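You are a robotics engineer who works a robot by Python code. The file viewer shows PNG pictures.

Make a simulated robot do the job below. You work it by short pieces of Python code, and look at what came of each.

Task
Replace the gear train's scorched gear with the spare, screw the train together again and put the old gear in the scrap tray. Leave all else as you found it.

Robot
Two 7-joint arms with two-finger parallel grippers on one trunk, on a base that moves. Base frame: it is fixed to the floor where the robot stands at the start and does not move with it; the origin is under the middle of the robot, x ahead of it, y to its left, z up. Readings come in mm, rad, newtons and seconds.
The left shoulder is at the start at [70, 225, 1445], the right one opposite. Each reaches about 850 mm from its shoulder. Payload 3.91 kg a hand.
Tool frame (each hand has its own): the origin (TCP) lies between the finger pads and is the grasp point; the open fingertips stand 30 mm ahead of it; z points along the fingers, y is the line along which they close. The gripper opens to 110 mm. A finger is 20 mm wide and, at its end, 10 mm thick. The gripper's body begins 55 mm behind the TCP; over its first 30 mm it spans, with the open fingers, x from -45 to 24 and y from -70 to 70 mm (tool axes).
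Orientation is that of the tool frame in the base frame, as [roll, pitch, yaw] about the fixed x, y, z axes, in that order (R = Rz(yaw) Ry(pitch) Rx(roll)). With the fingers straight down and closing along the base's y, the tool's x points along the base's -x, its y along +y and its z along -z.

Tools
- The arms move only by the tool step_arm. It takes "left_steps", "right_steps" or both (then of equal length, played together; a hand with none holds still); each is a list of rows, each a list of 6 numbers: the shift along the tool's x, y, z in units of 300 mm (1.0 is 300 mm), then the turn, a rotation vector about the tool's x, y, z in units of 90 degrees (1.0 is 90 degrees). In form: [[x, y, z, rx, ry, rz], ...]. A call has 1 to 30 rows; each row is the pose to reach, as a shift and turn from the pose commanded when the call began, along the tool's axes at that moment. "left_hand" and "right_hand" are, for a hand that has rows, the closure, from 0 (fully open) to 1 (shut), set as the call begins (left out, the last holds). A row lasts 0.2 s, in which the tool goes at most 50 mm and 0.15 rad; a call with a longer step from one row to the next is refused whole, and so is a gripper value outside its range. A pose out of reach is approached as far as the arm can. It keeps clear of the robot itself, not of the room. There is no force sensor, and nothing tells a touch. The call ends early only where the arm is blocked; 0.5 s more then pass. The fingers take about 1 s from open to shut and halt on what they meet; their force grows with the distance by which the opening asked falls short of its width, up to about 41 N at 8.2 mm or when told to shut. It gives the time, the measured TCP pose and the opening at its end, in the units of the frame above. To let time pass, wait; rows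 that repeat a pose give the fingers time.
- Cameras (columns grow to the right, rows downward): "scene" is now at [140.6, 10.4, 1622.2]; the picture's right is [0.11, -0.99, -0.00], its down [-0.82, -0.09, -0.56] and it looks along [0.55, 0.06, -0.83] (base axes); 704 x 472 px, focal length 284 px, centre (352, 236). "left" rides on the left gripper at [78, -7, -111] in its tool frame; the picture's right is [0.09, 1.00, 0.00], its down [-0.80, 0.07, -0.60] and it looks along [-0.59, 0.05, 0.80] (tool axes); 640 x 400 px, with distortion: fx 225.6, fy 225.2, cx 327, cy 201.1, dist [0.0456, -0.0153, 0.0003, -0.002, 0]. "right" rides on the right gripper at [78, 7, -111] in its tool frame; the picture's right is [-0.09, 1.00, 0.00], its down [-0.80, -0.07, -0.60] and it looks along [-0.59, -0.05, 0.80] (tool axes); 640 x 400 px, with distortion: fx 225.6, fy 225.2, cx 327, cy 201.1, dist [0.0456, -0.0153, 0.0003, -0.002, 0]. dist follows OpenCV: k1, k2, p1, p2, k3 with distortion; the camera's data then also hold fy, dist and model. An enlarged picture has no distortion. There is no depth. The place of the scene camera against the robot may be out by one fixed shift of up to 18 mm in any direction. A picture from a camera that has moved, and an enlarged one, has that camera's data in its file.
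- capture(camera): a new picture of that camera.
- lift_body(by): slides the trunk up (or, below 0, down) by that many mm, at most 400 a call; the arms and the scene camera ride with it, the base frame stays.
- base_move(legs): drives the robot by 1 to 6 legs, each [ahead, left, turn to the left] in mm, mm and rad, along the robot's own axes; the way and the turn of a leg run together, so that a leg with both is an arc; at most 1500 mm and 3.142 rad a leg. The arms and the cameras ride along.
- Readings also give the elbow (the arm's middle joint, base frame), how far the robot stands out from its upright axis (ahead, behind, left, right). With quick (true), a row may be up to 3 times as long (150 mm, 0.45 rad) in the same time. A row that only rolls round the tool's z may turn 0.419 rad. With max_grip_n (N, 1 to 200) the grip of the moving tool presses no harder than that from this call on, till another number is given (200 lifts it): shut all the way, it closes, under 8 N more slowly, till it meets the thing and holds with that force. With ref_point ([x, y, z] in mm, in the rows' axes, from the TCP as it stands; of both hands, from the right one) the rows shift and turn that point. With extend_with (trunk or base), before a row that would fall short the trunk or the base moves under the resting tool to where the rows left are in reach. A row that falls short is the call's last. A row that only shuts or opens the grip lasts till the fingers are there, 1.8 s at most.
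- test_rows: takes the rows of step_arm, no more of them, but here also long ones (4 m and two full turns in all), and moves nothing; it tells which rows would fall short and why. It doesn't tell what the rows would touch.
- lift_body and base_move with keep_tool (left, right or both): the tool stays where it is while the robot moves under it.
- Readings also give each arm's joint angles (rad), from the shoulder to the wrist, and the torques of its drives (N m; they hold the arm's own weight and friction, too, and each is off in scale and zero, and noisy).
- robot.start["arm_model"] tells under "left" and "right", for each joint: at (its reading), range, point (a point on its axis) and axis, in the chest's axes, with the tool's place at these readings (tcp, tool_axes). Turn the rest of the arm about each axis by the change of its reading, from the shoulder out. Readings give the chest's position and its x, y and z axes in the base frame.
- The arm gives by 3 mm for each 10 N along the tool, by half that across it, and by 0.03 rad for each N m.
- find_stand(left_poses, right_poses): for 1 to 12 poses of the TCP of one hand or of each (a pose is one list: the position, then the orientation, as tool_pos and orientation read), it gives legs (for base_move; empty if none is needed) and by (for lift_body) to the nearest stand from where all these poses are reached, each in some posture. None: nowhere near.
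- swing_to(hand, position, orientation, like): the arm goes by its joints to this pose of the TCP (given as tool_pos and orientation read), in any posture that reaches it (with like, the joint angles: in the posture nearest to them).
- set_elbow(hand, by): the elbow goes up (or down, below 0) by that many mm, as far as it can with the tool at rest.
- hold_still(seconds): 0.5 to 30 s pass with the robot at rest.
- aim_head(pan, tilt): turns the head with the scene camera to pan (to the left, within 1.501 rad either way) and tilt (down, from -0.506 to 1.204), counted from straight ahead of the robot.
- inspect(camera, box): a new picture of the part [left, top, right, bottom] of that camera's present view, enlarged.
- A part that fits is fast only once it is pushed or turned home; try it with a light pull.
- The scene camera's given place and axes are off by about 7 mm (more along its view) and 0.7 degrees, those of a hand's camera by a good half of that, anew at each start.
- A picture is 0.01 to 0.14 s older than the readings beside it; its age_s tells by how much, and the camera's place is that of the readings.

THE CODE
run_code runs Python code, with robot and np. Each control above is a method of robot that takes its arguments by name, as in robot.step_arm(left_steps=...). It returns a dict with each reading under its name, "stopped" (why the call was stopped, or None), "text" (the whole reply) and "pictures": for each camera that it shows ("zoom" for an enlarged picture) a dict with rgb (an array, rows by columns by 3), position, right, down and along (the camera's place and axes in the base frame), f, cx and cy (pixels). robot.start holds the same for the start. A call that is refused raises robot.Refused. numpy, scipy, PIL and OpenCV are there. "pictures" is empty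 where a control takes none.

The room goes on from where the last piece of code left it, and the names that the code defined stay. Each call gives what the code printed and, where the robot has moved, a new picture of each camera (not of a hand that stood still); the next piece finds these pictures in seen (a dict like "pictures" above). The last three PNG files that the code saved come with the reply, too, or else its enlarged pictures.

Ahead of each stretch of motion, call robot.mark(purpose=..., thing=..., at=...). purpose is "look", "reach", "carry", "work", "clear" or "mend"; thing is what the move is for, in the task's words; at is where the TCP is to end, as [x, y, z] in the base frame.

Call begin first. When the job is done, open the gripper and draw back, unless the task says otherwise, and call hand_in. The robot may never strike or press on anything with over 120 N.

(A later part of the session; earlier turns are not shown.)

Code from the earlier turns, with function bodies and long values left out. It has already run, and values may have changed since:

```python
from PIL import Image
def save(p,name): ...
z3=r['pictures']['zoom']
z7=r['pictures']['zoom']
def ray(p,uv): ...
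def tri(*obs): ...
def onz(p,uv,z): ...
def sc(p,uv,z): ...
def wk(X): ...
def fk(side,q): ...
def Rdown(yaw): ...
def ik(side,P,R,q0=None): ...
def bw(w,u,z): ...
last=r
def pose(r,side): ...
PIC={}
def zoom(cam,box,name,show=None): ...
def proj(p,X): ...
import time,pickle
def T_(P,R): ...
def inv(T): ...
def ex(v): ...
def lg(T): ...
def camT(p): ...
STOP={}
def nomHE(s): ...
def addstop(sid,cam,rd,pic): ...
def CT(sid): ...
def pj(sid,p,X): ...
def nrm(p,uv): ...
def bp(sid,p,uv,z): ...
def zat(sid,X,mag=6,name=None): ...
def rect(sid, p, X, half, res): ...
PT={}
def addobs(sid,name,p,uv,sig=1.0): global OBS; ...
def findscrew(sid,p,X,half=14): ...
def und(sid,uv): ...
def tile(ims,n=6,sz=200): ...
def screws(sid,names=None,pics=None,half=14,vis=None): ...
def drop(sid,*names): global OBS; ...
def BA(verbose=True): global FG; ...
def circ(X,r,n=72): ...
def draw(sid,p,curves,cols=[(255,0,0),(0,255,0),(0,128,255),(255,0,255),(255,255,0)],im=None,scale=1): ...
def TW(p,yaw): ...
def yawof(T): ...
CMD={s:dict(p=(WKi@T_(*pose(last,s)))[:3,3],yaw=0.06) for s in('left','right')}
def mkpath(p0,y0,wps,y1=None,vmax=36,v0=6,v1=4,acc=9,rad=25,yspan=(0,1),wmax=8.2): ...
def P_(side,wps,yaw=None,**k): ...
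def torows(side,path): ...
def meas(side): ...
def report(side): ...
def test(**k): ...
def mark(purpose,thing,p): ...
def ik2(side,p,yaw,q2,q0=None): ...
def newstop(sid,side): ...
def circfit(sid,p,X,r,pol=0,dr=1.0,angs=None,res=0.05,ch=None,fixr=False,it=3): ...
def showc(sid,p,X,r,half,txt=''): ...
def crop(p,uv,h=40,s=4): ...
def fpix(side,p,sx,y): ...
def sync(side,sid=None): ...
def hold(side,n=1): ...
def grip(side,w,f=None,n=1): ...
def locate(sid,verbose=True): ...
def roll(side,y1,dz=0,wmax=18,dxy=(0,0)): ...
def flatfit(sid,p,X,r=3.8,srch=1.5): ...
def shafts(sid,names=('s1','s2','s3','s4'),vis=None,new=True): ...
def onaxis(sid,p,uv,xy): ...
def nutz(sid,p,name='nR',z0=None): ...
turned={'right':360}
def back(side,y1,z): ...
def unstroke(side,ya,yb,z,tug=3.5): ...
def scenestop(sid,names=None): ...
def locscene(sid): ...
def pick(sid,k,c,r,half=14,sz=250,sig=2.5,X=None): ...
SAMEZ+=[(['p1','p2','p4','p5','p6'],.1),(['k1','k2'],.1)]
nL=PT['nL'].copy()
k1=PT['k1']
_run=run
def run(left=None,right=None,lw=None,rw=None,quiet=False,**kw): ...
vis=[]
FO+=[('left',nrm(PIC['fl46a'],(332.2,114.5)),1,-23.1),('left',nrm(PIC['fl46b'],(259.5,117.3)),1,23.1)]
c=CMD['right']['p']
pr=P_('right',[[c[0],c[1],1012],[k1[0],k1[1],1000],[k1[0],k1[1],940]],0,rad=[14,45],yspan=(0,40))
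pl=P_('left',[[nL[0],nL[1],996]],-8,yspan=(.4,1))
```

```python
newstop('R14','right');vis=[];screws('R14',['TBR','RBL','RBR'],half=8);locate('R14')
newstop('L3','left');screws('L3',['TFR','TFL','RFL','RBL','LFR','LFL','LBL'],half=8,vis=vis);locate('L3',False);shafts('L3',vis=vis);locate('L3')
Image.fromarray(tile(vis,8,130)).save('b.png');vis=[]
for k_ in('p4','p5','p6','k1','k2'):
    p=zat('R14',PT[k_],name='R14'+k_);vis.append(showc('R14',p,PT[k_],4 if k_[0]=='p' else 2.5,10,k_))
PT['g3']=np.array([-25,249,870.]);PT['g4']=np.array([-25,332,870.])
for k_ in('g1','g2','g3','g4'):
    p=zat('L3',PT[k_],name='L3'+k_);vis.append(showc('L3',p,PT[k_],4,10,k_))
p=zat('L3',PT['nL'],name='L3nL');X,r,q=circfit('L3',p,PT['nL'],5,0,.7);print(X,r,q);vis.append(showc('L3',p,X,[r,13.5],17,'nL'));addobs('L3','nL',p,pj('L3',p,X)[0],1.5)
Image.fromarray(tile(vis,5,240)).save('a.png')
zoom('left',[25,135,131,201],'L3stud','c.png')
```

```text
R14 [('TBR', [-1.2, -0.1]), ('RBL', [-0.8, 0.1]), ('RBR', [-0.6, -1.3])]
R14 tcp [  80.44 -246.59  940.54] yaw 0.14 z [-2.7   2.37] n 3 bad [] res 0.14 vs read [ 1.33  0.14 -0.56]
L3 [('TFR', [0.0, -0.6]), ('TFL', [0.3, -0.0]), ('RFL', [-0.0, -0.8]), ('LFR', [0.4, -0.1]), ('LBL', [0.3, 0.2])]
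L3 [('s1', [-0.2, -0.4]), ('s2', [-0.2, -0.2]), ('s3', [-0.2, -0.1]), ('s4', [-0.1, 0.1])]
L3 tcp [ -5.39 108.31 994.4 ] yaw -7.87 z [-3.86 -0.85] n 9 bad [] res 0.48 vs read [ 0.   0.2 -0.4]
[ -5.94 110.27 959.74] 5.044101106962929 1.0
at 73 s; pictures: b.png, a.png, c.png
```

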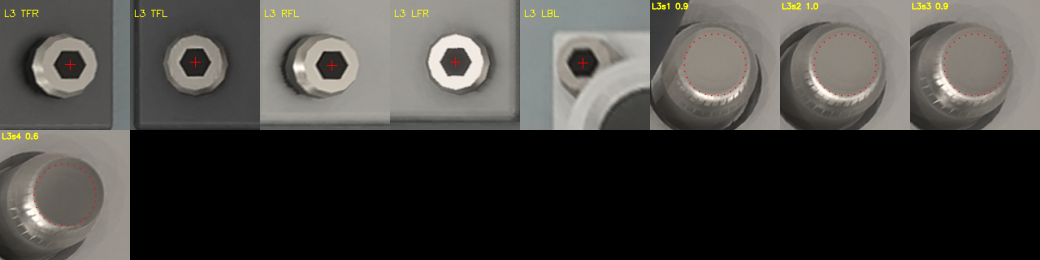

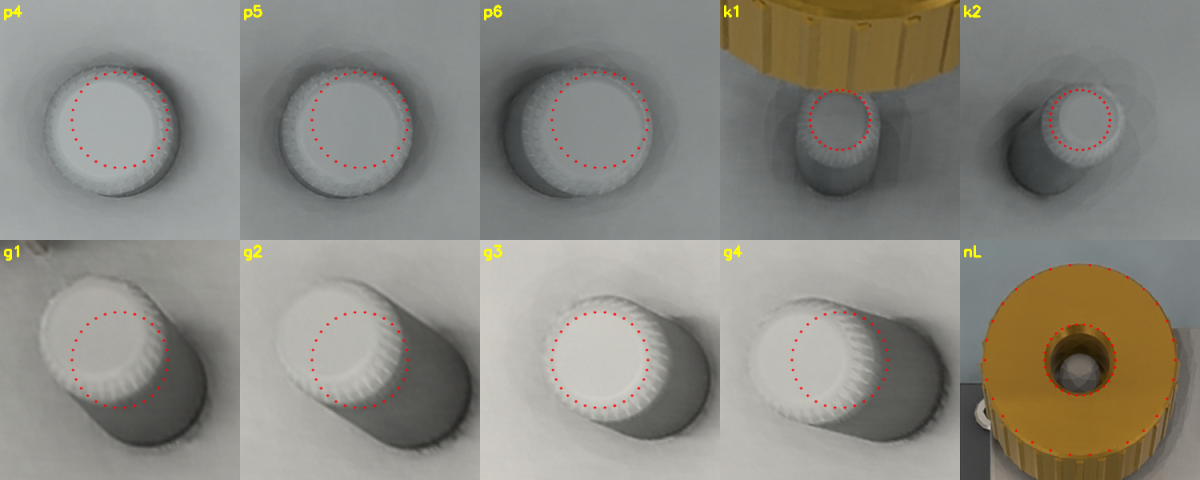

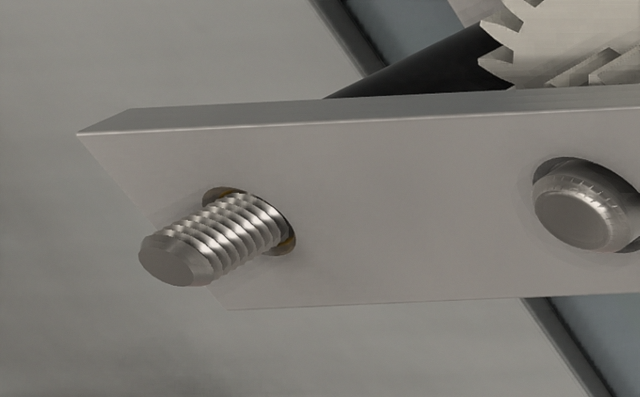

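```python
drop('L3','LBL')
for k_,(c,r_) in dict(p4=(106,128),p5=(110,126),p6=(116,123),k1=(119,119),k2=(126,117)).items(): pick('R14',k_,c,r_,10,240,2)
for k_,(c,r_) in dict(g1=(99,86),g2=(89,84),g3=(114,117),g4=(83,117)).items(): pick('L3',k_,c,r_,10,240,2)
PIC['L0g3']=z7;PIC['L0g4']=z7
addobs('L0','g3',z7,(232,187),1.5);addobs('L0','g4',z7,(399,154),1.5);addobs('L0','g1',z7,(276,313),1.5);addobs('L0','g2',z7,(419,290),1.5)
PT['tR']=np.array([-5,-105.4,956.4]);addobs('L3','tR',PIC['L3stud'],(166,261),2);addobs('R5','tR',PIC['R5nR'],(324,186),2)
SAMEZ+=[(['g1','g2','g3','g4'],.1)]
BA()
for k_ in ['p1','p2','p4','p5','p6','k1','k2','g1','g2','g3','g4','tR','nR','nL','s1','s2','s3','s4','RBL','TFL']: print(k_,PT[k_])
for s in('R14','L3'): print(s,STOP[s]['tool'][:3,3],STOP[s]['tool'][:2,2]*1000)
T=STOP['R14']['tool'];X0=(T@[0,0,17.7,1])[:3];p=zat('R14',X0,name='R14nut');X,r,q=circfit('R14',p,X0,5,0,.7);print((inv(T)@np.r_[X,1]),r,q)
Image.fromarray(showc('R14',p,X,[r,13.5],17)).save('a.png')
```

```text
rms 0.33 finger 0.44 [ 9.79 -0.98 30.24]
HE [-1.16 -0.87 -6.64] [-2.05 -1.87 -1.45] [-0.11  2.68  1.36] [ 2.62  1.71 -1.45]
bad []
p1 [ -39.84 -208.91  871.55]
p2 [ -39.68 -261.23  871.55]
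p4 [  20.08 -208.83  871.56]
p5 [  20.48 -261.11  871.56]
p6 [  20.73 -313.37  871.55]
k1 [  80.41 -246.86  873.56]
k2 [  80.69 -326.78  873.56]
g1 [ 59.04 246.91 873.79]
g2 [ 59.05 331.64 873.79]
g3 [-26.07 247.27 873.79]
g4 [-26.19 331.48 873.79]
tR [  -5.32 -105.27  955.48]
nR [  -5.23 -105.35  959.6 ]
nL [ -6.02 110.24 959.73]
s1 [ -5.7   61.71 947.47]
s2 [ -5.58  22.29 947.44]
s3 [ -5.5  -17.26 947.46]
s4 [ -5.38 -56.78 947.43]
RBL [ 162.67 -168.73  868.79]
TFL [-42.7  128.89 870.71]
R14 [  80.2  -246.59  940.52] [-1.72  2.64]
L3 [ -5.6  108.33 994.6 ] [-3.96 -0.84]
[ 0.63 -0.04 17.7   1.  ] 5.0115218499409036 0.898876404494382
at 73 s; pictures: a.png
```

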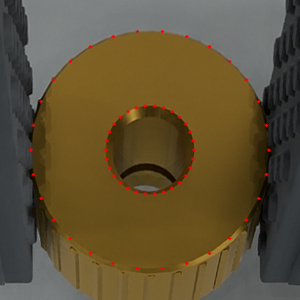

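```python
sync('right','R14');sync('left','L3');k1=PT['k1'];nL=PT['nL'].copy()
pr=P_('right',[[k1[0]+.5,k1[1],922],[k1[0]+.5,k1[1],899.8]],vmax=12,v0=6,v1=2.5,acc=4)
pl=P_('left',[[nL[0]+.1,nL[1],978.2]],-12,vmax=8,v1=3)
run(left=pl,right=pr)
newstop('R15','right');screws('R15',['TBR','RBL','RBR'],half=8);T=locate('R15')
X0=(T@[0,0,17.7,1])[:3];p=zat('R15',X0,name='R15nut');X,r,q=circfit('R15',p,X0,5,0,.7);print(X,(inv(T)@np.r_[X,1]),r,q)
newstop('L4','left');screws('L4',['TFR','TFL','RFL','LFR','LFL'],half=8);locate('L4',False);shafts('L4');T=locate('L4');print(inv(T)@np.r_[PT['nL'],1])
Image.fromarray(np.hstack([p['rgb'],zat('L4',PT['nL'],name='L4nL')['rgb']])).save('a.png')
for yb in(195,200,205,210,215,220): print(yb,robot.test_rows(left_steps=torows('left',roll('left',yb,wmax=20)))['text'][:60])
```

```text
left cmd [ -5.92 110.24 978.2 ] -12.0 meas-cmd [ 0.47  1.13 -0.3 ] dyaw -0.08 zaxis mrad [-4.04  0.26] w 46.4 
   q [-0.09 -0.07 -0.1   1.77 -0.56 -1.71  0.44] tq [ 7.4  -1.82 -0.88  7.98 -0.04  0.05 -0.05]
right cmd [  80.91 -246.86  899.8 ] 0.0 meas-cmd [-0.31 -1.16  1.6 ] dyaw 0.12 zaxis mrad [-2.    0.59] w 26.6 
   q [ 0.19  0.07  0.03  1.26 -0.55 -1.44  0.51] tq [12.17  0.52  0.17  7.03  0.04  0.29  0.03]
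R15 [('TBR', [-0.3, -2.0])]
R15 tcp [  80.71 -246.69  901.93] yaw 0.09 z [-2.27  1.73] n 1 bad [] res 0.15 vs read [0.11 1.32 0.53]
[  80.05 -246.7   884.23] [ 0.62 -0.04 17.7   1.  ] 5.006256938172151 0.8409090909090909
L4 [('TFR', [-0.6, 1.1]), ('TFL', [-0.3, 0.5]), ('RFL', [-0.7, 1.3]), ('LFR', [-0.1, 0.3])]
L4 [('s2', [-0.3, -0.1]), ('s3', [-0.2, 0.1]), ('s4', [-0.1, 0.1])]
L4 tcp [ -5.14 111.08 978.31] yaw -12.0 z [-4.89 -0.59] n 7 bad [] res 0.26 vs read [ 0.32 -0.29  0.41]
[ 0.6  -0.97 18.58  1.  ]
195 every row is in reach
200 every row is in reach
205 every row is in reach
210 every row is in reach
215 every row is in reach
220 left hand would fall short: row 14 (row 14: joint 5, 7 at it
at 75 s; pictures: scene, right, left, a.png
```

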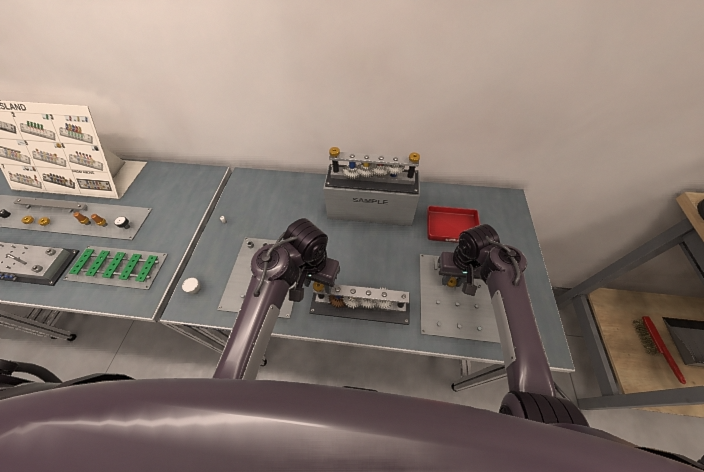

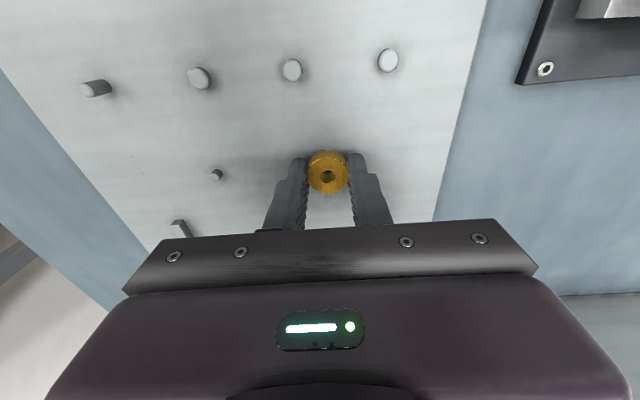

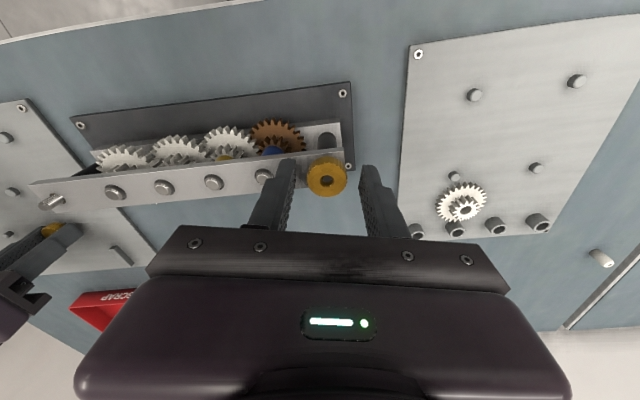

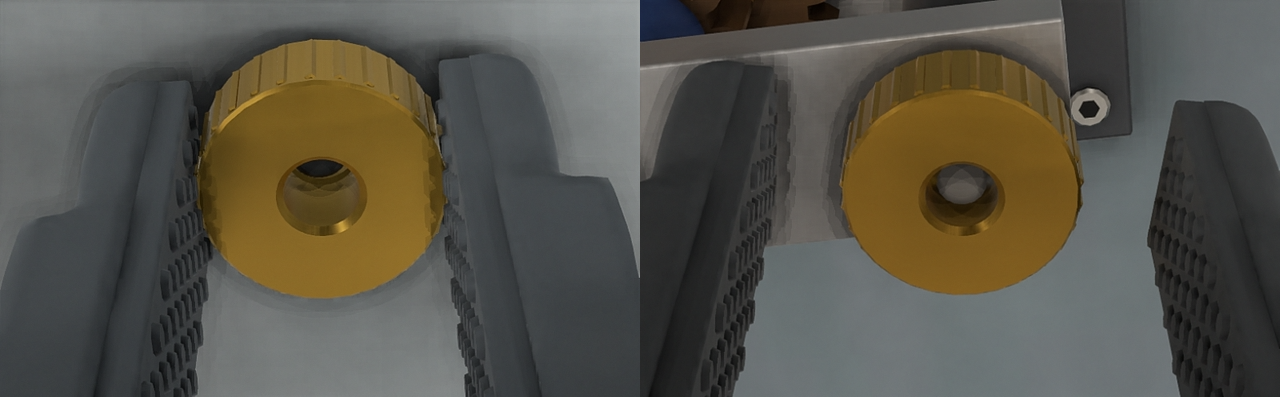

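```python
X=np.array([80.3,-246.8,875.])
a=zat('L4',X);scenestop('S2');screws('S2',['TFR','TFL','RFL','RFR','RBL','LFL','LBL'],half=8);locscene('S2');b=zat('S2',X)
cs=[circ([80.3,-246.8,884.2],14),circ([80.3,-246.8,874.2],14),circ([80.3,-246.8,866],8)]
ia=draw('L4',a,cs,scale=1);uv=pj('S2',b,X)[0].astype(int);ib=draw('S2',b,cs,scale=3)[3*uv[1]-198:3*uv[1]+199,3*uv[0]-200:3*uv[0]+200]
Image.fromarray(np.hstack([a['rgb'],ia,ib])).save('a.png')
```

```text
S2 [('TFR', [-0.5, 0.3]), ('TFL', [-0.6, 0.5]), ('RFL', [-0.6, 0.2]), ('RBL', [-0.6, 0.3]), ('LFL', [-0.8, 0.3]), ('LBL', [-1.2, 0.7])]
S2 res [0.2 0.3 0.4 0.5 0.2 0.3 0.7 0.3 0.5 0.3 1.1 0.7]
at 75 s; pictures: a.png
```

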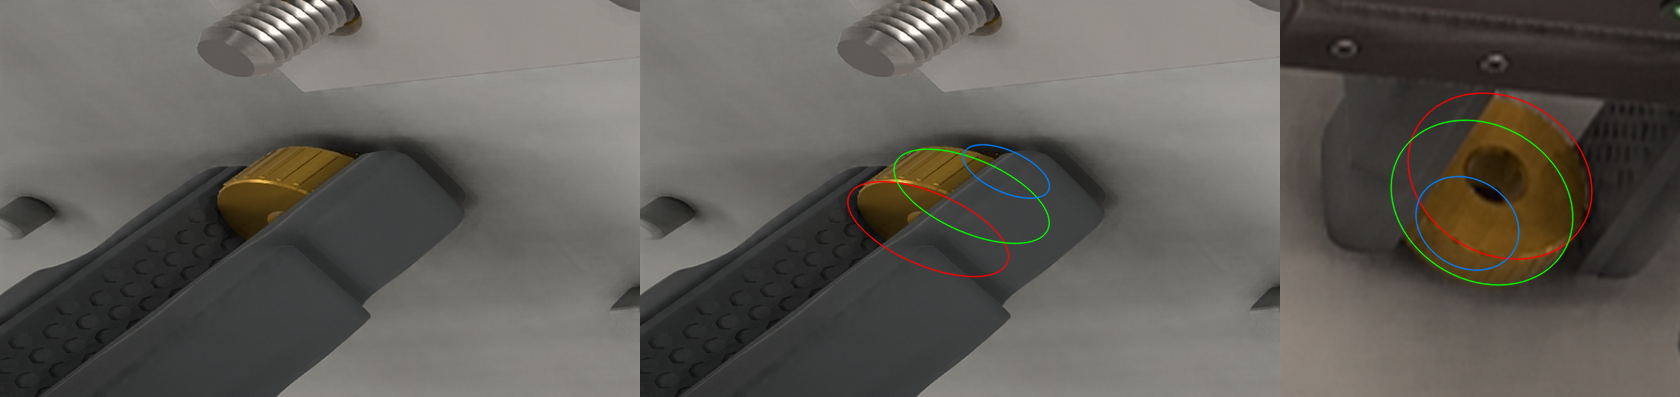

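```python
mark("work","left thumb nut: unscrew (right hand lets go and draws back)",CMD['left']['p'])
run(left=hold('left'),right=hold('right'),lw=0,rw=46)
newstop('R16','right');screws('R16',['TBR'],half=8);T=locate('R16')
p=zat('R16',[80.3,-246.8,883],name='R16nut');X,r,q=circfit('R16',p,[80.3,-246.8,883],5,0,.9);print(X,r,q,onaxis('R16',p,pj('R16',p,X)[0],PT['k1']))
c=CMD['right']['p']
pr=P_('right',[[c[0],c[1],960],[20,-190,1005],[-5,-165,1005]],-90,rad=[30,25],yspan=(22,1))
pl=roll('left',203,wmax=20)
print(len(pr),len(pl))
run(left=pl,right=pr);turned['left']=215
```

```text
left cmd [ -5.92 110.24 978.2 ] -12.0 meas-cmd [-0.96  0.2  -0.7 ] dyaw -0.14 zaxis mrad [-0.09 -0.4 ] w 26.3 
   q [-0.1  -0.07 -0.1   1.78 -0.56 -1.71  0.44] tq [ 6.22 -1.57  0.55  7.78 -0.03 -0.11 -0.13]
right cmd [  80.91 -246.86  899.8 ] 0.0 meas-cmd [ 0.38 -0.95 -0.3 ] dyaw 0.12 zaxis mrad [-4.    0.58] w 45.8 
   q [ 0.19  0.07  0.03  1.26 -0.55 -1.44  0.51] tq [12.05  0.41  0.52  7.79 -0.05 -0.13  0.01]
R16 [('TBR', [-0.2, -2.0])]
R16 tcp [  81.32 -246.46  900.  ] yaw 0.1 z [-4.31  1.67] n 1 bad [] res 0.13 vs read [0.03 1.35 0.5 ]
[  80.41 -246.1   883.  ] 5.024406538260042 0.8068181818181818 (np.float64(882.8932485740004), np.float64(0.7543852053006338))
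14 13
left cmd [ -5.92 110.24 978.2 ] 203.0 meas-cmd [ 0.57 -0.26  1.2 ] dyaw 0.52 zaxis mrad [ 1.43 -3.29] w 26.1 
   q [ 0.08  0.17 -0.64  1.7   1.16 -1.78  3.03] tq [7.64 2.06 2.56 6.61 0.18 0.38 0.06]
right cmd [  -5. -165. 1005.] -90.0 meas-cmd [-0.66 -0.97 -0.8 ] dyaw -0.3 zaxis mrad [1.61 3.99] w 45.8 
   q [-0.11  0.04 -0.26  1.88  0.09 -1.76  1.75] tq [ 7.56 -2.45  0.21  7.91 -0.11 -0.09 -0.05]
at 79 s; pictures: scene, right, left, 306_zoom.png, 307_zoom.png
```

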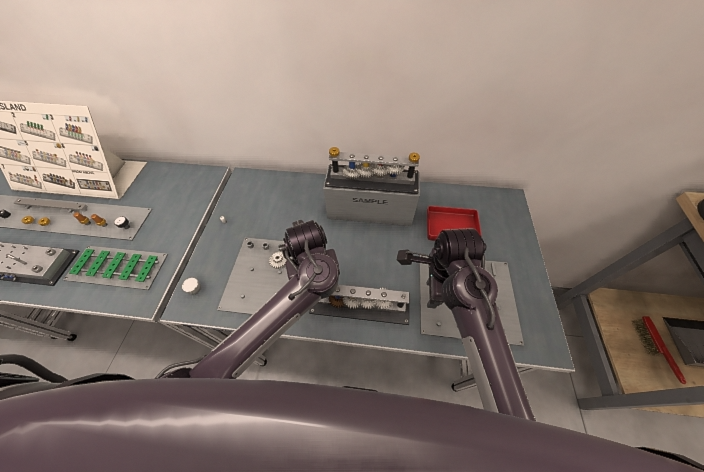

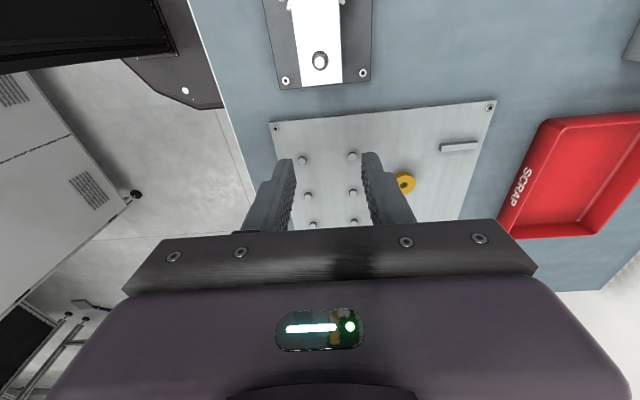

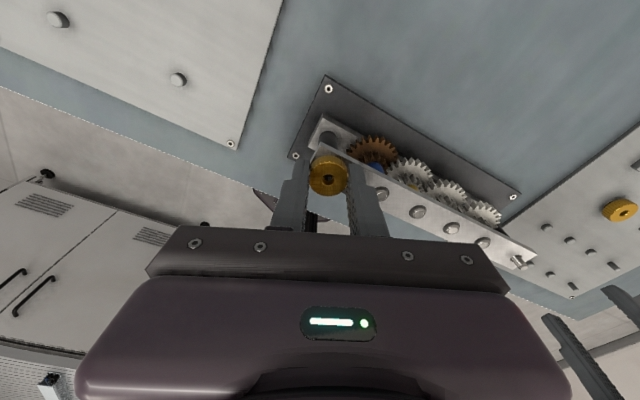

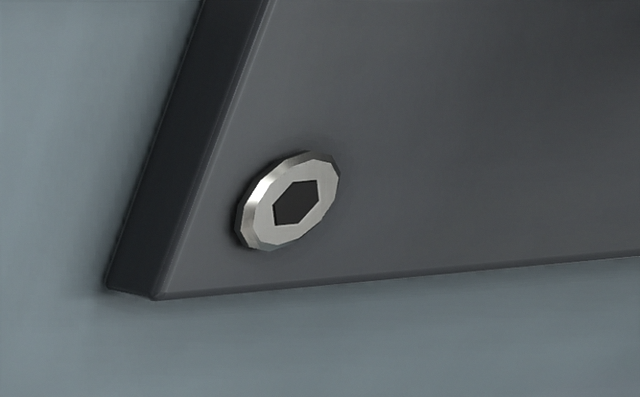

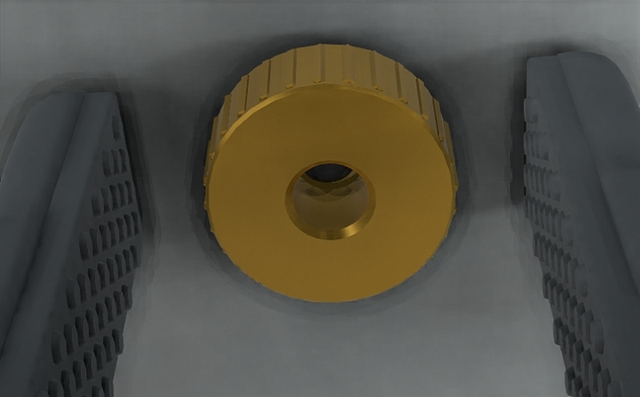

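```python
vis=[]
newstop('L5','left');screws('L5',['TBL','TBR','TFL','LFR','RFL'],half=8,vis=vis);locate('L5',False);shafts('L5',vis=vis);locate('L5')
print(nutz('L5',zat('L5',PT['nL'],name='L5nL'),'nL',960.4))
newstop('R17','right');screws('R17',['TFR','TBR','RFL','RBL'],half=8,vis=vis);locate('R17')
p=zat('R17',PT['tR'],name='R17tR');X,q=flatfit('R17',p,PT['tR'],2.6);vis.append(showc('R17',p,X,2.6,8,'tR'));print(X,q)
Image.fromarray(tile(vis,8,140)).save('a.png')
BA()
for i in range(5):
    z=978.0+turned['left']/360*1.25
    unstroke('left',-12,200,z,tug=0)
    if last['stopped']: break
newstop('L6','left');screws('L6',['TBL','TBR','TFL','LFR','RFL'],half=8);locate('L6',False);shafts('L6');T=locate('L6')
print(turned,nutz('L6',zat('L6',PT['nL'],name='L6nL'),'nL',964.2))
```

```text
L5 [('TBL', [1.1, 0.3]), ('TBR', [1.5, 0.4]), ('TFL', [1.1, 0.3]), ('LFR', [1.0, 0.3])]
L5 [('s1', [0.3, -0.0]), ('s2', [0.4, -0.3])]
L5 tcp [ -6.64 109.78 979.32] yaw -156.56 z [ 2.14 -3.89] n 6 bad [] res 0.19 vs read [-1.3  -0.21 -0.08]
(np.float64(959.94), np.float64(0.23), np.float64(4.85), 0.78)
R17 [('TFR', [0.1, 1.3]), ('TBR', [0.1, 1.0]), ('RFL', [-0.0, 1.4]), ('RBL', [-0.3, 0.7])]
R17 tcp [  -5.65 -166.94 1004.46] yaw -90.11 z [2.05 2.82] n 4 bad [] res 0.14 vs read [ 0.01 -0.97  0.26]
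[  -5.27 -104.72  955.48] 1.0828214883804321
rms 0.33 finger 0.52 [ 9.76 -0.88 30.2 ]
HE [-1.16 -0.71 -6.16] [-1.3  -1.89 -0.78] [-0.04  2.68  1.64] [ 3.13  1.42 -0.85]
bad []
left cmd [ -5.92 110.24 978.75] 200.0 meas-cmd [ 0.6  -0.17  0.85] dyaw 0.08 zaxis mrad [ 2.17 -3.03] w 25.9 
   q [ 0.09  0.18 -0.65  1.7   1.2  -1.79  2.95] tq [ 6.68  1.04  2.18  6.59  0.23 -0.05  0.06]
left cmd [ -5.92 110.24 979.48] 200.0 meas-cmd [-0.71  0.33  0.92] dyaw 0.2 zaxis mrad [-0.64 -4.06] w 26.0 
   q [ 0.09  0.18 -0.65  1.7   1.18 -1.79  2.97] tq [8.5  0.54 2.42 5.73 0.12 0.6  0.07]
left cmd [ -5.92 110.24 980.22] 200.0 meas-cmd [1.53 0.49 2.98] dyaw 0.26 zaxis mrad [-2.85 -3.82] w 25.5 
   q [ 0.1   0.19 -0.65  1.7   1.19 -1.8   2.96] tq [ 8.28 -0.08  2.77  6.03  0.03  0.58  0.04]
left cmd [ -5.92 110.24 980.95] 200.0 meas-cmd [0.14 1.43 1.15] dyaw 0.26 zaxis mrad [-1.82 -6.63] w 26.2 
   q [ 0.09  0.19 -0.65  1.7   1.18 -1.8   2.96] tq [8.15 1.51 2.38 6.03 0.13 0.56 0.02]
left cmd [ -5.92 110.24 981.69] 200.0 meas-cmd [-0.01 -0.82  2.01] dyaw 0.37 zaxis mrad [-2.26 -2.54] w 25.9 
   q [ 0.1   0.19 -0.66  1.7   1.2  -1.81  2.97] tq [ 7.98  0.26  3.15  7.02  0.08  0.69 -0.01]
L6 [('TBL', [-0.1, -0.5]), ('TBR', [0.4, -0.4]), ('TFL', [-0.3, -0.7]), ('LFR', [-0.6, -0.6])]
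L6 [('s1', [0.0, -0.3]), ('s2', [-0.3, -0.3]), ('s3', [0.1, -0.4])]
L6 tcp [ -5.98 110.2  983.27] yaw -159.72 z [-1.55 -4.12] n 7 bad [] res 0.16 vs read [-0.05  0.77 -0.43]
{'right': 1536, 'left': 1275} (np.float64(963.43), np.float64(0.22), np.float64(4.89), 0.72)
at 119 s; pictures: scene, left, a.png
```

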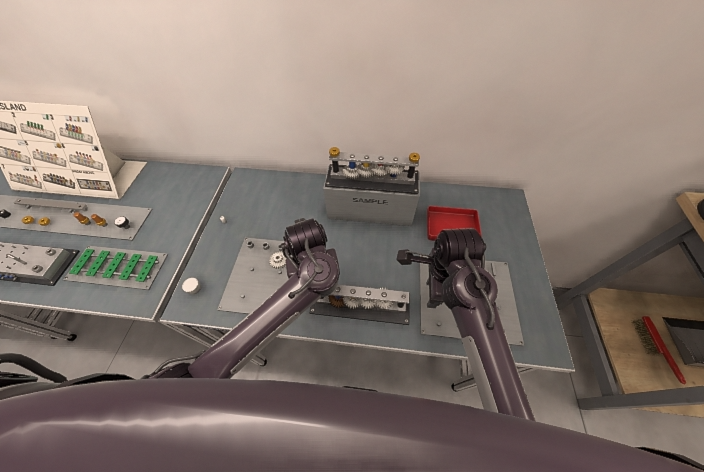

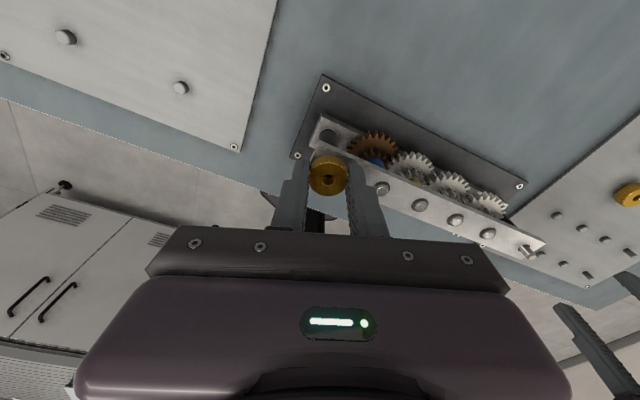

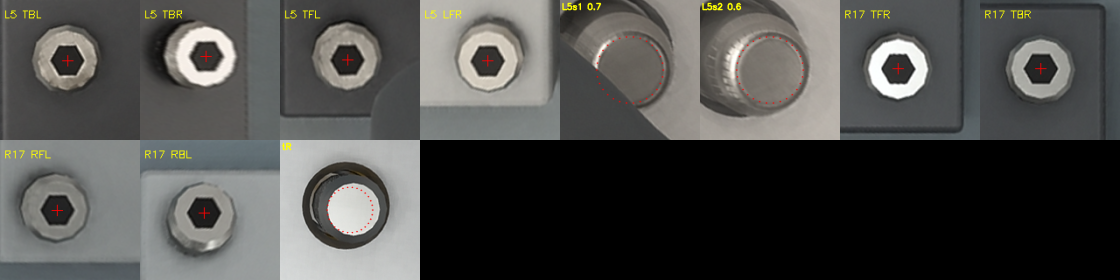

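```python
unstroke('left',-12,200,978.0+turned['left']/360*1.25+.3,tug=4)
newstop('L7','left');screws('L7',['TBL','TBR','TFL','LFR'],half=8);locate('L7',False);shafts('L7',('s2','s3'));T=locate('L7')
p=zat('L7',PT['nL']+[0,0,7],name='L7nL');print(turned,nutz('L7',p,'nL',T[2,3]-19),'lag',CMD['left']['p'][2]-T[2,3]);save(p,'a.png')
a=zoom('right',[262,5,380,100],'R17end','b.png')
a=zoom('right',[420,95,600,245],'R17rail','c.png')
```

```text
left cmd [ -5.92 110.24 986.73] 200.0 meas-cmd [0.08 1.56 2.07] dyaw 0.31 zaxis mrad [ 1.25 -3.37] w 26.0 
   q [ 0.1   0.2  -0.66  1.73  1.16 -1.81  3.  ] tq [ 8.43 -0.52  3.    7.45 -0.1   0.25 -0.07]
L7 [('TBL', [-0.8, 0.7]), ('TBR', [-1.4, 0.4]), ('TFL', [-1.2, 0.8]), ('LFR', [-1.2, 1.2])]
L7 [('s2', [0.3, -0.2]), ('s3', [0.2, -0.4])]
L7 tcp [ -5.45 111.21 988.06] yaw -159.57 z [ 4.   -5.15] n 6 bad [] res 0.33 vs read [ 0.4  -0.59 -0.74]
{'right': 1536, 'left': 1487} (np.float64(967.28), np.float64(0.46), np.float64(5.05), 0.86) lag -1.3316071828783151
at 127 s; pictures: scene, left, a.png, b.png, c.png
```

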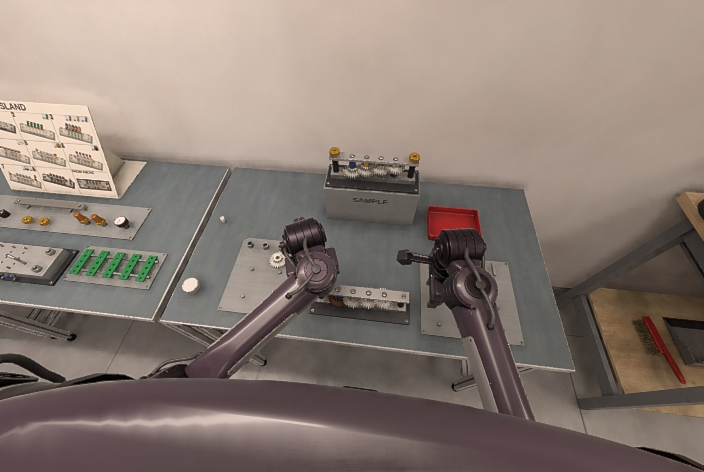

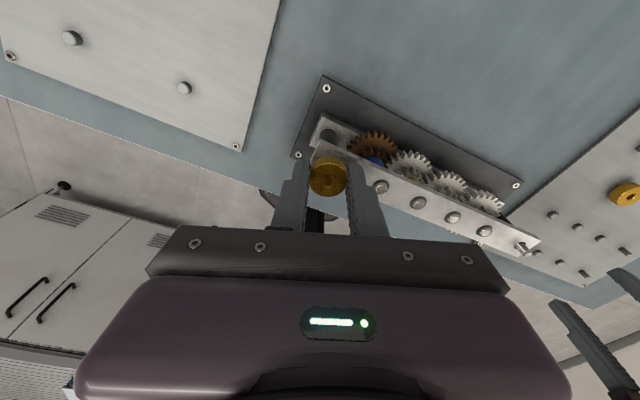

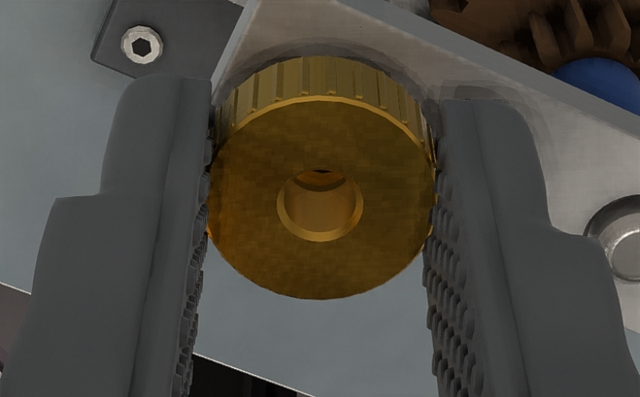

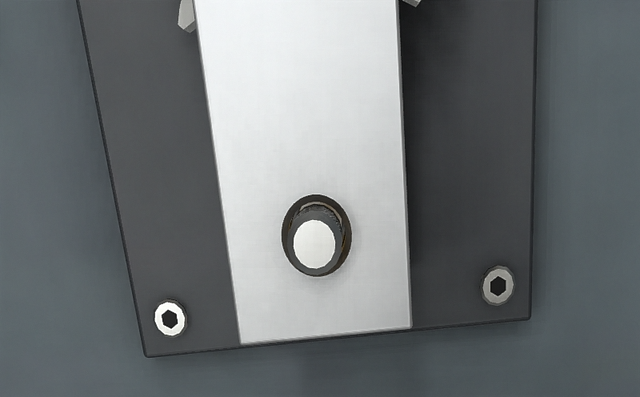

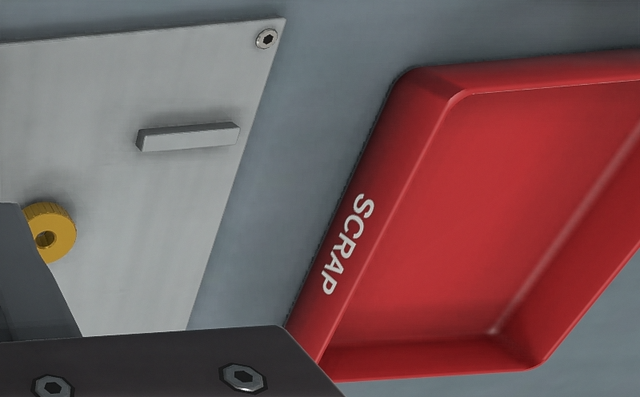

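```python
def tri2(*obs):
    A=np.zeros((3,3));b=np.zeros(3);rs=[]
    for sid,p,uv in obs:
        C=CT(sid);d=C[:3,:3]@np.r_[nrm(p,uv),1];d/=np.linalg.norm(d);rs.append((C[:3,3],d));M=np.eye(3)-np.outer(d,d);A+=M;b+=M@C[:3,3]
    X=np.linalg.solve(A,b);return X,[round(float(np.linalg.norm(np.cross(X-o,d))),1) for o,d in rs]
e=PIC['R17end'];s3_=PIC['L3stud']
A1=tri2(('R17',e,(241,345)),('L3',s3_,(77,134)));A2=tri2(('R17',e,(412,328)),('L3',s3_,(229,309)));print(A1,A2)
print('bottom',onaxis('L3',s3_,(127,108),A1[0]))
print('stud',tri2(('R17',e,(314,244)),('L3',s3_,(166,261))),'hole',bp('R17',e,(316.5,235.5),A1[0][2]),bp('R17',e,(281,236),A1[0][2]),bp('R17',e,(352,235),A1[0][2]))
ra=PIC['R17rail'];rb=PIC['R12rail']
print('rail',tri2(('R17',ra,(143,137)),('R12',rb,(306,261))),tri2(('R17',ra,(141,152)),('R12',rb,(281,257))),tri2(('R17',ra,(240,128)),('R12',rb,(301,348))),tri2(('R17',ra,(236,143)),('R12',rb,(277,345))))
print('rail S0',[bp('S0',z3,uv,874) for uv in [(188,210),(202,243),(369,187),(386,217)]])
print('tray',tri2(('R17',ra,(455,92)),('S0',z3,(143,146))),tri2(('R17',ra,(538,370)),('S0',z3,(271,42))),bp('R17',ra,(495,333),864),bp('R17',ra,(402,68),862))
sync('left','L7');c=CMD['left']['p'];NL=np.array([20.,212.])
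pl=P_('left',[[c[0],c[1],1012],[NL[0],NL[1],1005],[NL[0],NL[1],915]],30,rad=[14,45],yspan=(0,1));print(len(pl))
mark("carry","left thumb nut, to the left plate",[NL[0],NL[1],904])
run(left=pl)
```

```text
(array([ -18.44, -120.08,  942.13]), [0.2, 0.2]) (array([   9.21, -120.16,  941.76]), [0.2, 0.2])
bottom (np.float64(934.8607110571088), np.float64(0.22009277434192184))
stud (array([  -5.07, -106.27,  953.85]), [0.1, 0.1]) hole [  -4.85 -106.17  942.13] [ -10.25 -105.75  942.13] [   0.55 -106.59  942.13]
rail (array([ 116.93, -202.49,  876.97]), [0.7, 0.7]) (array([ 117.74, -209.76,  876.82]), [0.3, 0.3]) (array([ 156.58, -202.35,  876.24]), [0.8, 0.8]) (array([ 157.17, -209.59,  876.38]), [0.2, 0.2])
rail S0 [array([ 158.6 , -205.79,  874.  ]), array([ 119.26, -205.2 ,  874.  ]), array([ 156.34, -372.48,  874.  ]), array([ 119.42, -372.37,  874.  ])]
tray (array([ 320.59, -230.68,  795.07]), [0.9, 0.9]) (array([ 339.26, -344.62,  892.14]), [0.1, 0.1]) [ 341.39 -344.09  864.  ] [ 225.7  -189.02  862.  ]
22
left cmd [ 20. 212. 915.] 30.0 meas-cmd [0.5  1.21 1.4 ] dyaw -0.14 zaxis mrad [-1.16  0.02] w 26.0 
   q [-0.06  0.    0.04  1.58 -0.07 -1.52  0.55] tq [ 7.5   0.96  0.26  9.19 -0.14  0.03 -0.07]
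at 132 s; pictures: scene, left
```

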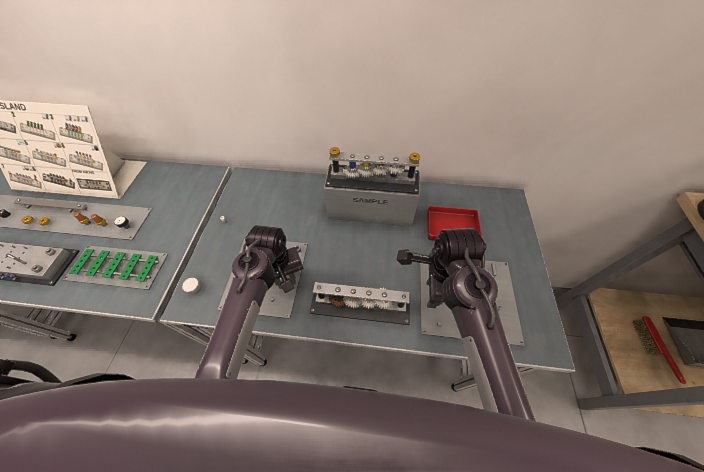

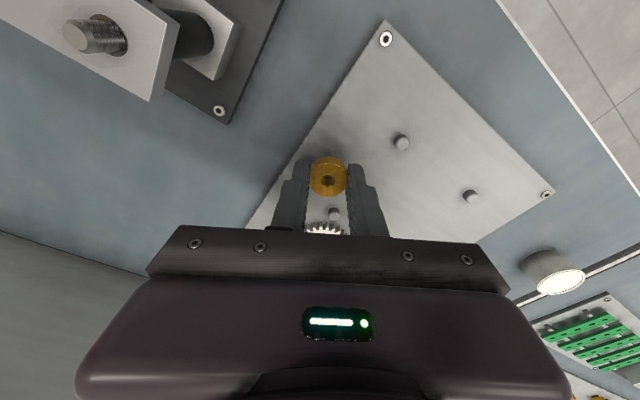

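```python
newstop('L8','left');screws('L8',['TBL','LFR','LFL'],half=8);T=locate('L8');vis=[]
for k_ in('g3','g4','g1'):
    p=zat('L8',PT[k_],name='L8'+k_);vis.append(showc('L8',p,PT[k_],4,10,k_))
PT['tL']=PT['nL'].copy();PT['tL'][2]=954.5;p=zat('L8',PT['tL'],name='L8tL');vis.append(showc('L8',p,PT['tL'],3,10,'tL'))
Image.fromarray(tile(vis,4,240)).save('a.png')
sync('left','L8');c=CMD['left']['p']
run(left=P_('left',[[c[0],c[1],902.3]],vmax=6,v0=5,v1=2,acc=3))
newstop('L9','left');screws('L9',['TBL','LFR','LFL'],half=8);T=locate('L9')
for k_ in ['tR','nR','nL','s1','s2','s3','s4','RBL','TFL','LFR']: print(k_,PT[k_])
```

```text
L8 [('TBL', [-0.6, 0.2]), ('LFR', [-0.1, 1.5]), ('LFL', [1.8, 2.3])]
L8 tcp [ 20.37 212.78 915.88] yaw 30.46 z [-0.78 -0.74] n 3 bad [] res 0.29 vs read [-0.13 -0.43 -0.52]
left cmd [ 20.37 212.78 902.3 ] 30.0 meas-cmd [-0.61  0.02  0.5 ] dyaw 0.03 zaxis mrad [-3.67 -1.65] w 26.0 
   q [-0.05  0.    0.03  1.54 -0.07 -1.49  0.56] tq [ 7.79  1.23 -0.27  7.99 -0.02  0.12 -0.08]
L9 [('TBL', [-0.8, 0.2]), ('LFR', [-0.6, 0.1]), ('LFL', [-0.9, -0.5])]
L9 tcp [ 20.47 212.59 903.06] yaw 29.97 z [-3.57 -0.99] n 3 bad [] res 0.29 vs read [ 0.71 -0.21  0.26]
tR [  -5.17 -105.29  954.91]
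nR [  -5.1  -105.41  959.08]
nL [ -5.72 110.46 959.24]
s1 [ -5.43  61.89 946.9 ]
s2 [ -5.35  22.38 946.9 ]
s3 [ -5.3  -17.17 946.89]
s4 [ -5.2  -56.75 946.86]
RBL [ 162.81 -169.11  868.08]
TFL [-42.45 129.24 869.97]
LFR [-63.52 194.01 868.07]
at 133 s; pictures: scene, left, a.png
```

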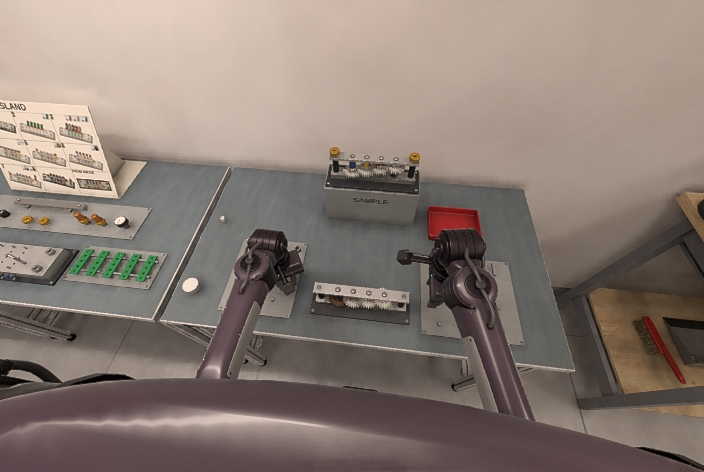

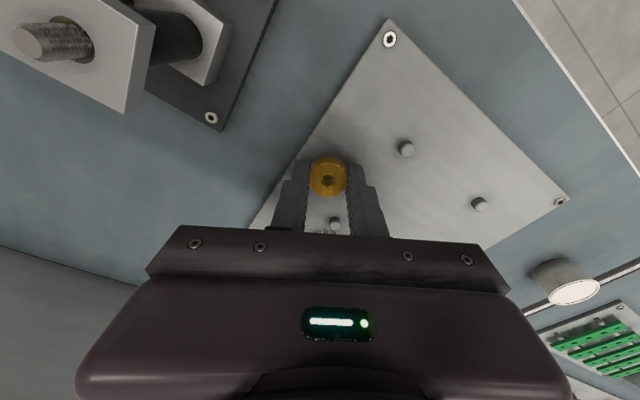

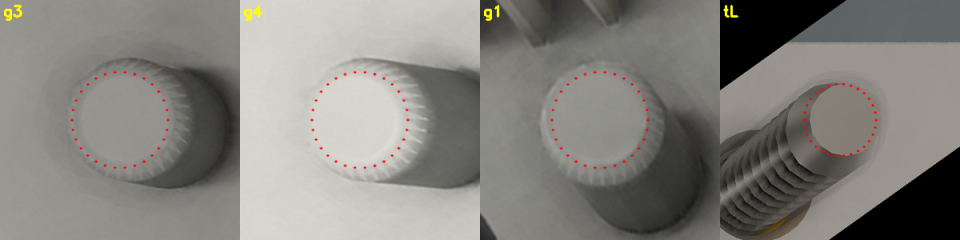

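```python
for k_,(c_,r_) in dict(g3=(121,119),g4=(117,120),g1=(120,117)).items(): pick('L8',k_,c_,r_,10,240,2)
pick('L8','tL',124,120,10,240,3);addobs('R17','tR',PIC['R17end'],(314,244),1.5)
mark("clear","left thumb nut",[-5,265,1005])
run(left=hold('left'),lw=46,quiet=True)
newstop('L10','left');screws('L10',['TBL','LFR','LFL'],half=8);T=locate('L10')
p=zat('L10',[20,212.6,882.3],name='L10nut');X,r,q=circfit('L10',p,[20,212.6,882.3],5,0,.9);print(X,r,q);NLp=X
sync('right','R17');c=CMD['left']['p']
BC=(PT['s2']+PT['s3'])/2
mark("reach","bridge of the gear train",[BC[0],BC[1],961])
pl=P_('left',[[c[0],c[1],965],[-5,265,1005]],90,rad=30,yspan=(25,1))
pr=P_('right',[[BC[0],BC[1],1004],[BC[0],BC[1],961]],-89.8,rad=22,v1=3)
print(len(pl),len(pr))
run(left=pl,right=hold('right',3)+pr)
```

```text
L10 [('TBL', [-0.8, 0.3]), ('LFR', [0.4, -0.6]), ('LFL', [0.1, -3.5])]
L10 tcp [ 20.59 212.86 901.63] yaw 29.98 z [-4.2  -0.64] n 3 bad [] res 0.27 vs read [-0.09  0.12  1.93]
[ 20.6  212.65 882.3 ] 5.046263623111736 0.9080459770114943
10 10
left cmd [  -5.  265. 1005.] 90.0 meas-cmd [-0.37 -0.91 -0.6 ] dyaw -0.04 zaxis mrad [-0.59 -3.  ] w 45.8 
   q [-0.12  0.07  0.05  1.88  0.38 -1.77  1.15] tq [ 6.76  2.45  0.57  8.47 -0.04  0.09 -0.06]
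right cmd [ -5.32   2.6  961.  ] -89.8 meas-cmd [0.72 1.29 1.4 ] dyaw -0.22 zaxis mrad [-1.59 -4.  ] w 45.8 
   q [ 0.11 -0.07 -0.68  1.51  0.2  -1.64  2.06] tq [ 9.1  -6.75  0.3   8.22 -0.1  -0.16 -0.03]
at 137 s; pictures: scene, right, left, 403_zoom.png, 404_zoom.png, 405_zoom.png
```

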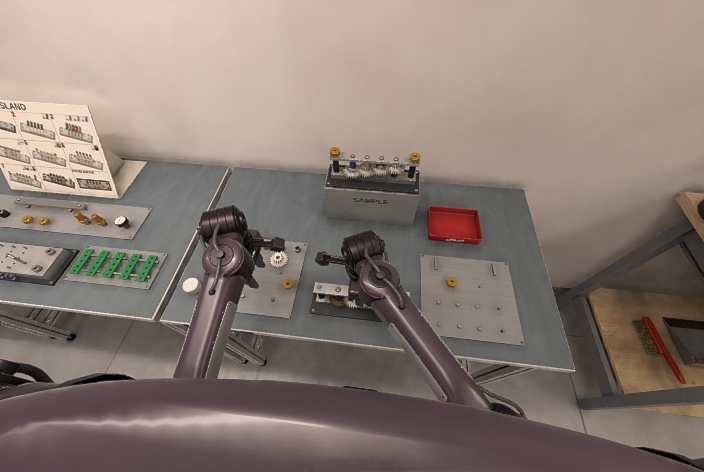

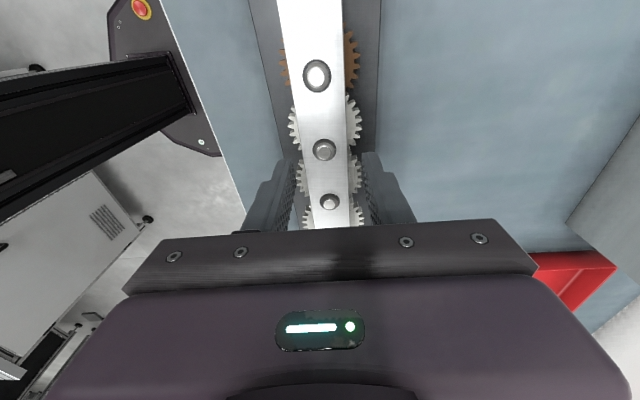

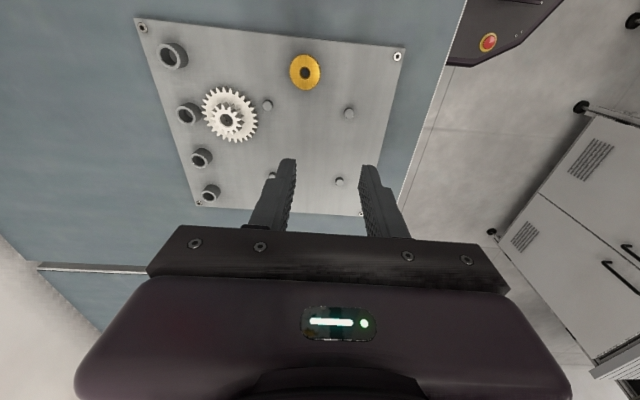

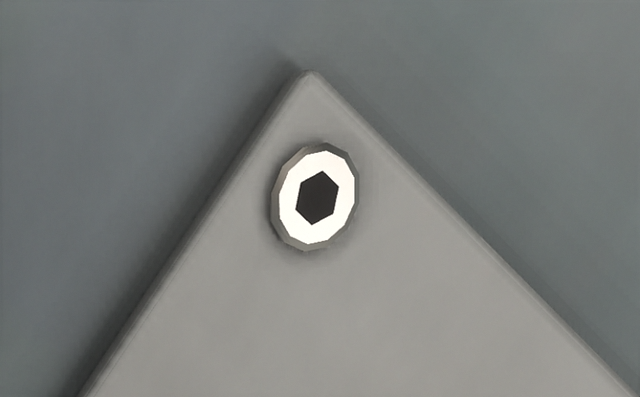

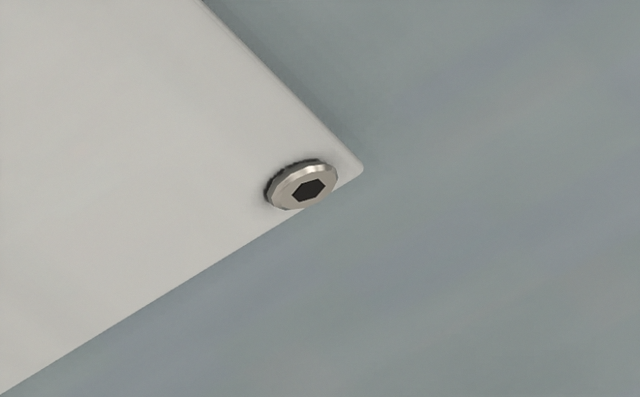

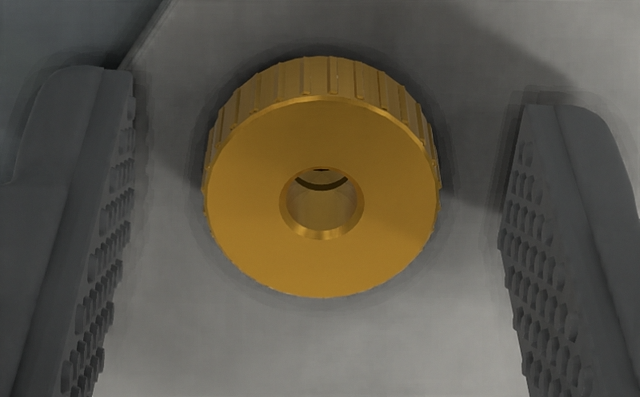

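```python
vis=[]
newstop('R18','right');shafts('R18',('s1','s2','s3'),vis=vis);locate('R18');shafts('R18',('s1','s2','s3'),vis=vis,new=False);T=locate('R18')
newstop('L11','left');screws('L11',['LFR','LBR','LBL'],half=8,vis=vis);locate('L11')
for k_ in('g1','g3','g4'):
    p=zat('L11',PT[k_],name='L11'+k_);X,q=flatfit('L11',p,PT[k_],3.8);vis.append(showc('L11',p,X,3.8,8,k_+f' {q:.1f}'));print(k_,X-PT[k_],q)
    if q>.4: addobs('L11',k_,p,pj('L11',p,X)[0],2)
PT['pnL']=NLp.copy();addobs('L10','pnL',PIC['L10nut'],pj('L10',PIC['L10nut'],NLp)[0],1)
p=zat('L11',NLp,name='L11nut');X,r,q=circfit('L11',p,NLp,5,0,.9);print(X,r,q);addobs('L11','pnL',p,pj('L11',p,X)[0],1);vis.append(showc('L11',p,X,r,8,'nut'))
zat('L11',PT['sp'],5,name='L11sp')
Image.fromarray(tile(vis,7,160)).save('a.png')
t0=time.time();BA();print(time.time()-t0)
for k_ in ['tR','tL','nR','nL','s1','s2','s3','s4','pnL','g1','g2','g3','g4']: print(k_,PT[k_])
T=STOP['R18']['tool'];print(T[:3,3],yawof(T),T[:2,2]*1000)
```

```text
R18 [('s1', [0.1, 0.3]), ('s2', [0.1, 0.1]), ('s3', [0.0, -0.2])]
R18 tcp [ -4.72   3.55 961.86] yaw -89.99 z [-1.62 -3.77] n 3 bad [] res 0.22 vs read [-0.12 -0.34 -0.54]
R18 [('s1', [0.0, 0.1]), ('s2', [0.0, -0.0]), ('s3', [-0.1, -0.1])]
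R18 tcp [ -4.72   3.54 961.86] yaw -89.98 z [-1.61 -3.78] n 3 bad [] res 0.26 vs read [-0.11 -0.35 -0.54]
L11 [('LFR', [-0.9, 0.3]), ('LBR', [-0.1, 0.2]), ('LBL', [-0.1, 1.7])]
L11 tcp [  -4.64  263.99 1003.5 ] yaw 89.94 z [-0.79 -3.85] n 3 bad [] res 0.4 vs read [ 0.73 -0.09 -0.9 ]
g1 [-0.17  0.12  0.  ] 0.5694419741630554
g3 [ 0.02 -0.38  0.  ] 0.5222705006599426
g4 [-0.12  0.48  0.  ] 0.7338981628417969
[ 20.82 212.82 882.3 ] 5.072373442328796 1.0
rms 0.36 finger 0.49 [ 9.76 -0.91 30.23]
HE [-1.43 -0.6  -6.28] [-0.52 -0.43 -0.78] [-0.13  2.66  1.58] [ 2.96  1.88 -1.19]
bad []
1.7854859828948975
tR [  -5.04 -105.67  954.74]
tL [ -5.79 110.35 954.54]
nR [  -5.14 -105.43  959.13]
nL [ -5.83 110.52 959.33]
s1 [ -5.54  61.96 946.96]
s2 [ -5.45  22.41 946.97]
s3 [ -5.38 -17.18 946.98]
s4 [ -5.26 -56.75 946.93]
pnL [ 20.8  213.17 881.37]
g1 [ 59.11 247.38 873.62]
g2 [ 59.13 332.24 873.63]
g3 [-25.99 247.62 873.63]
g4 [-26.11 332.2  873.62]
[ -4.78   3.58 962.  ] -89.98883830519078 [-1.53 -3.55]
at 137 s; pictures: a.png
```

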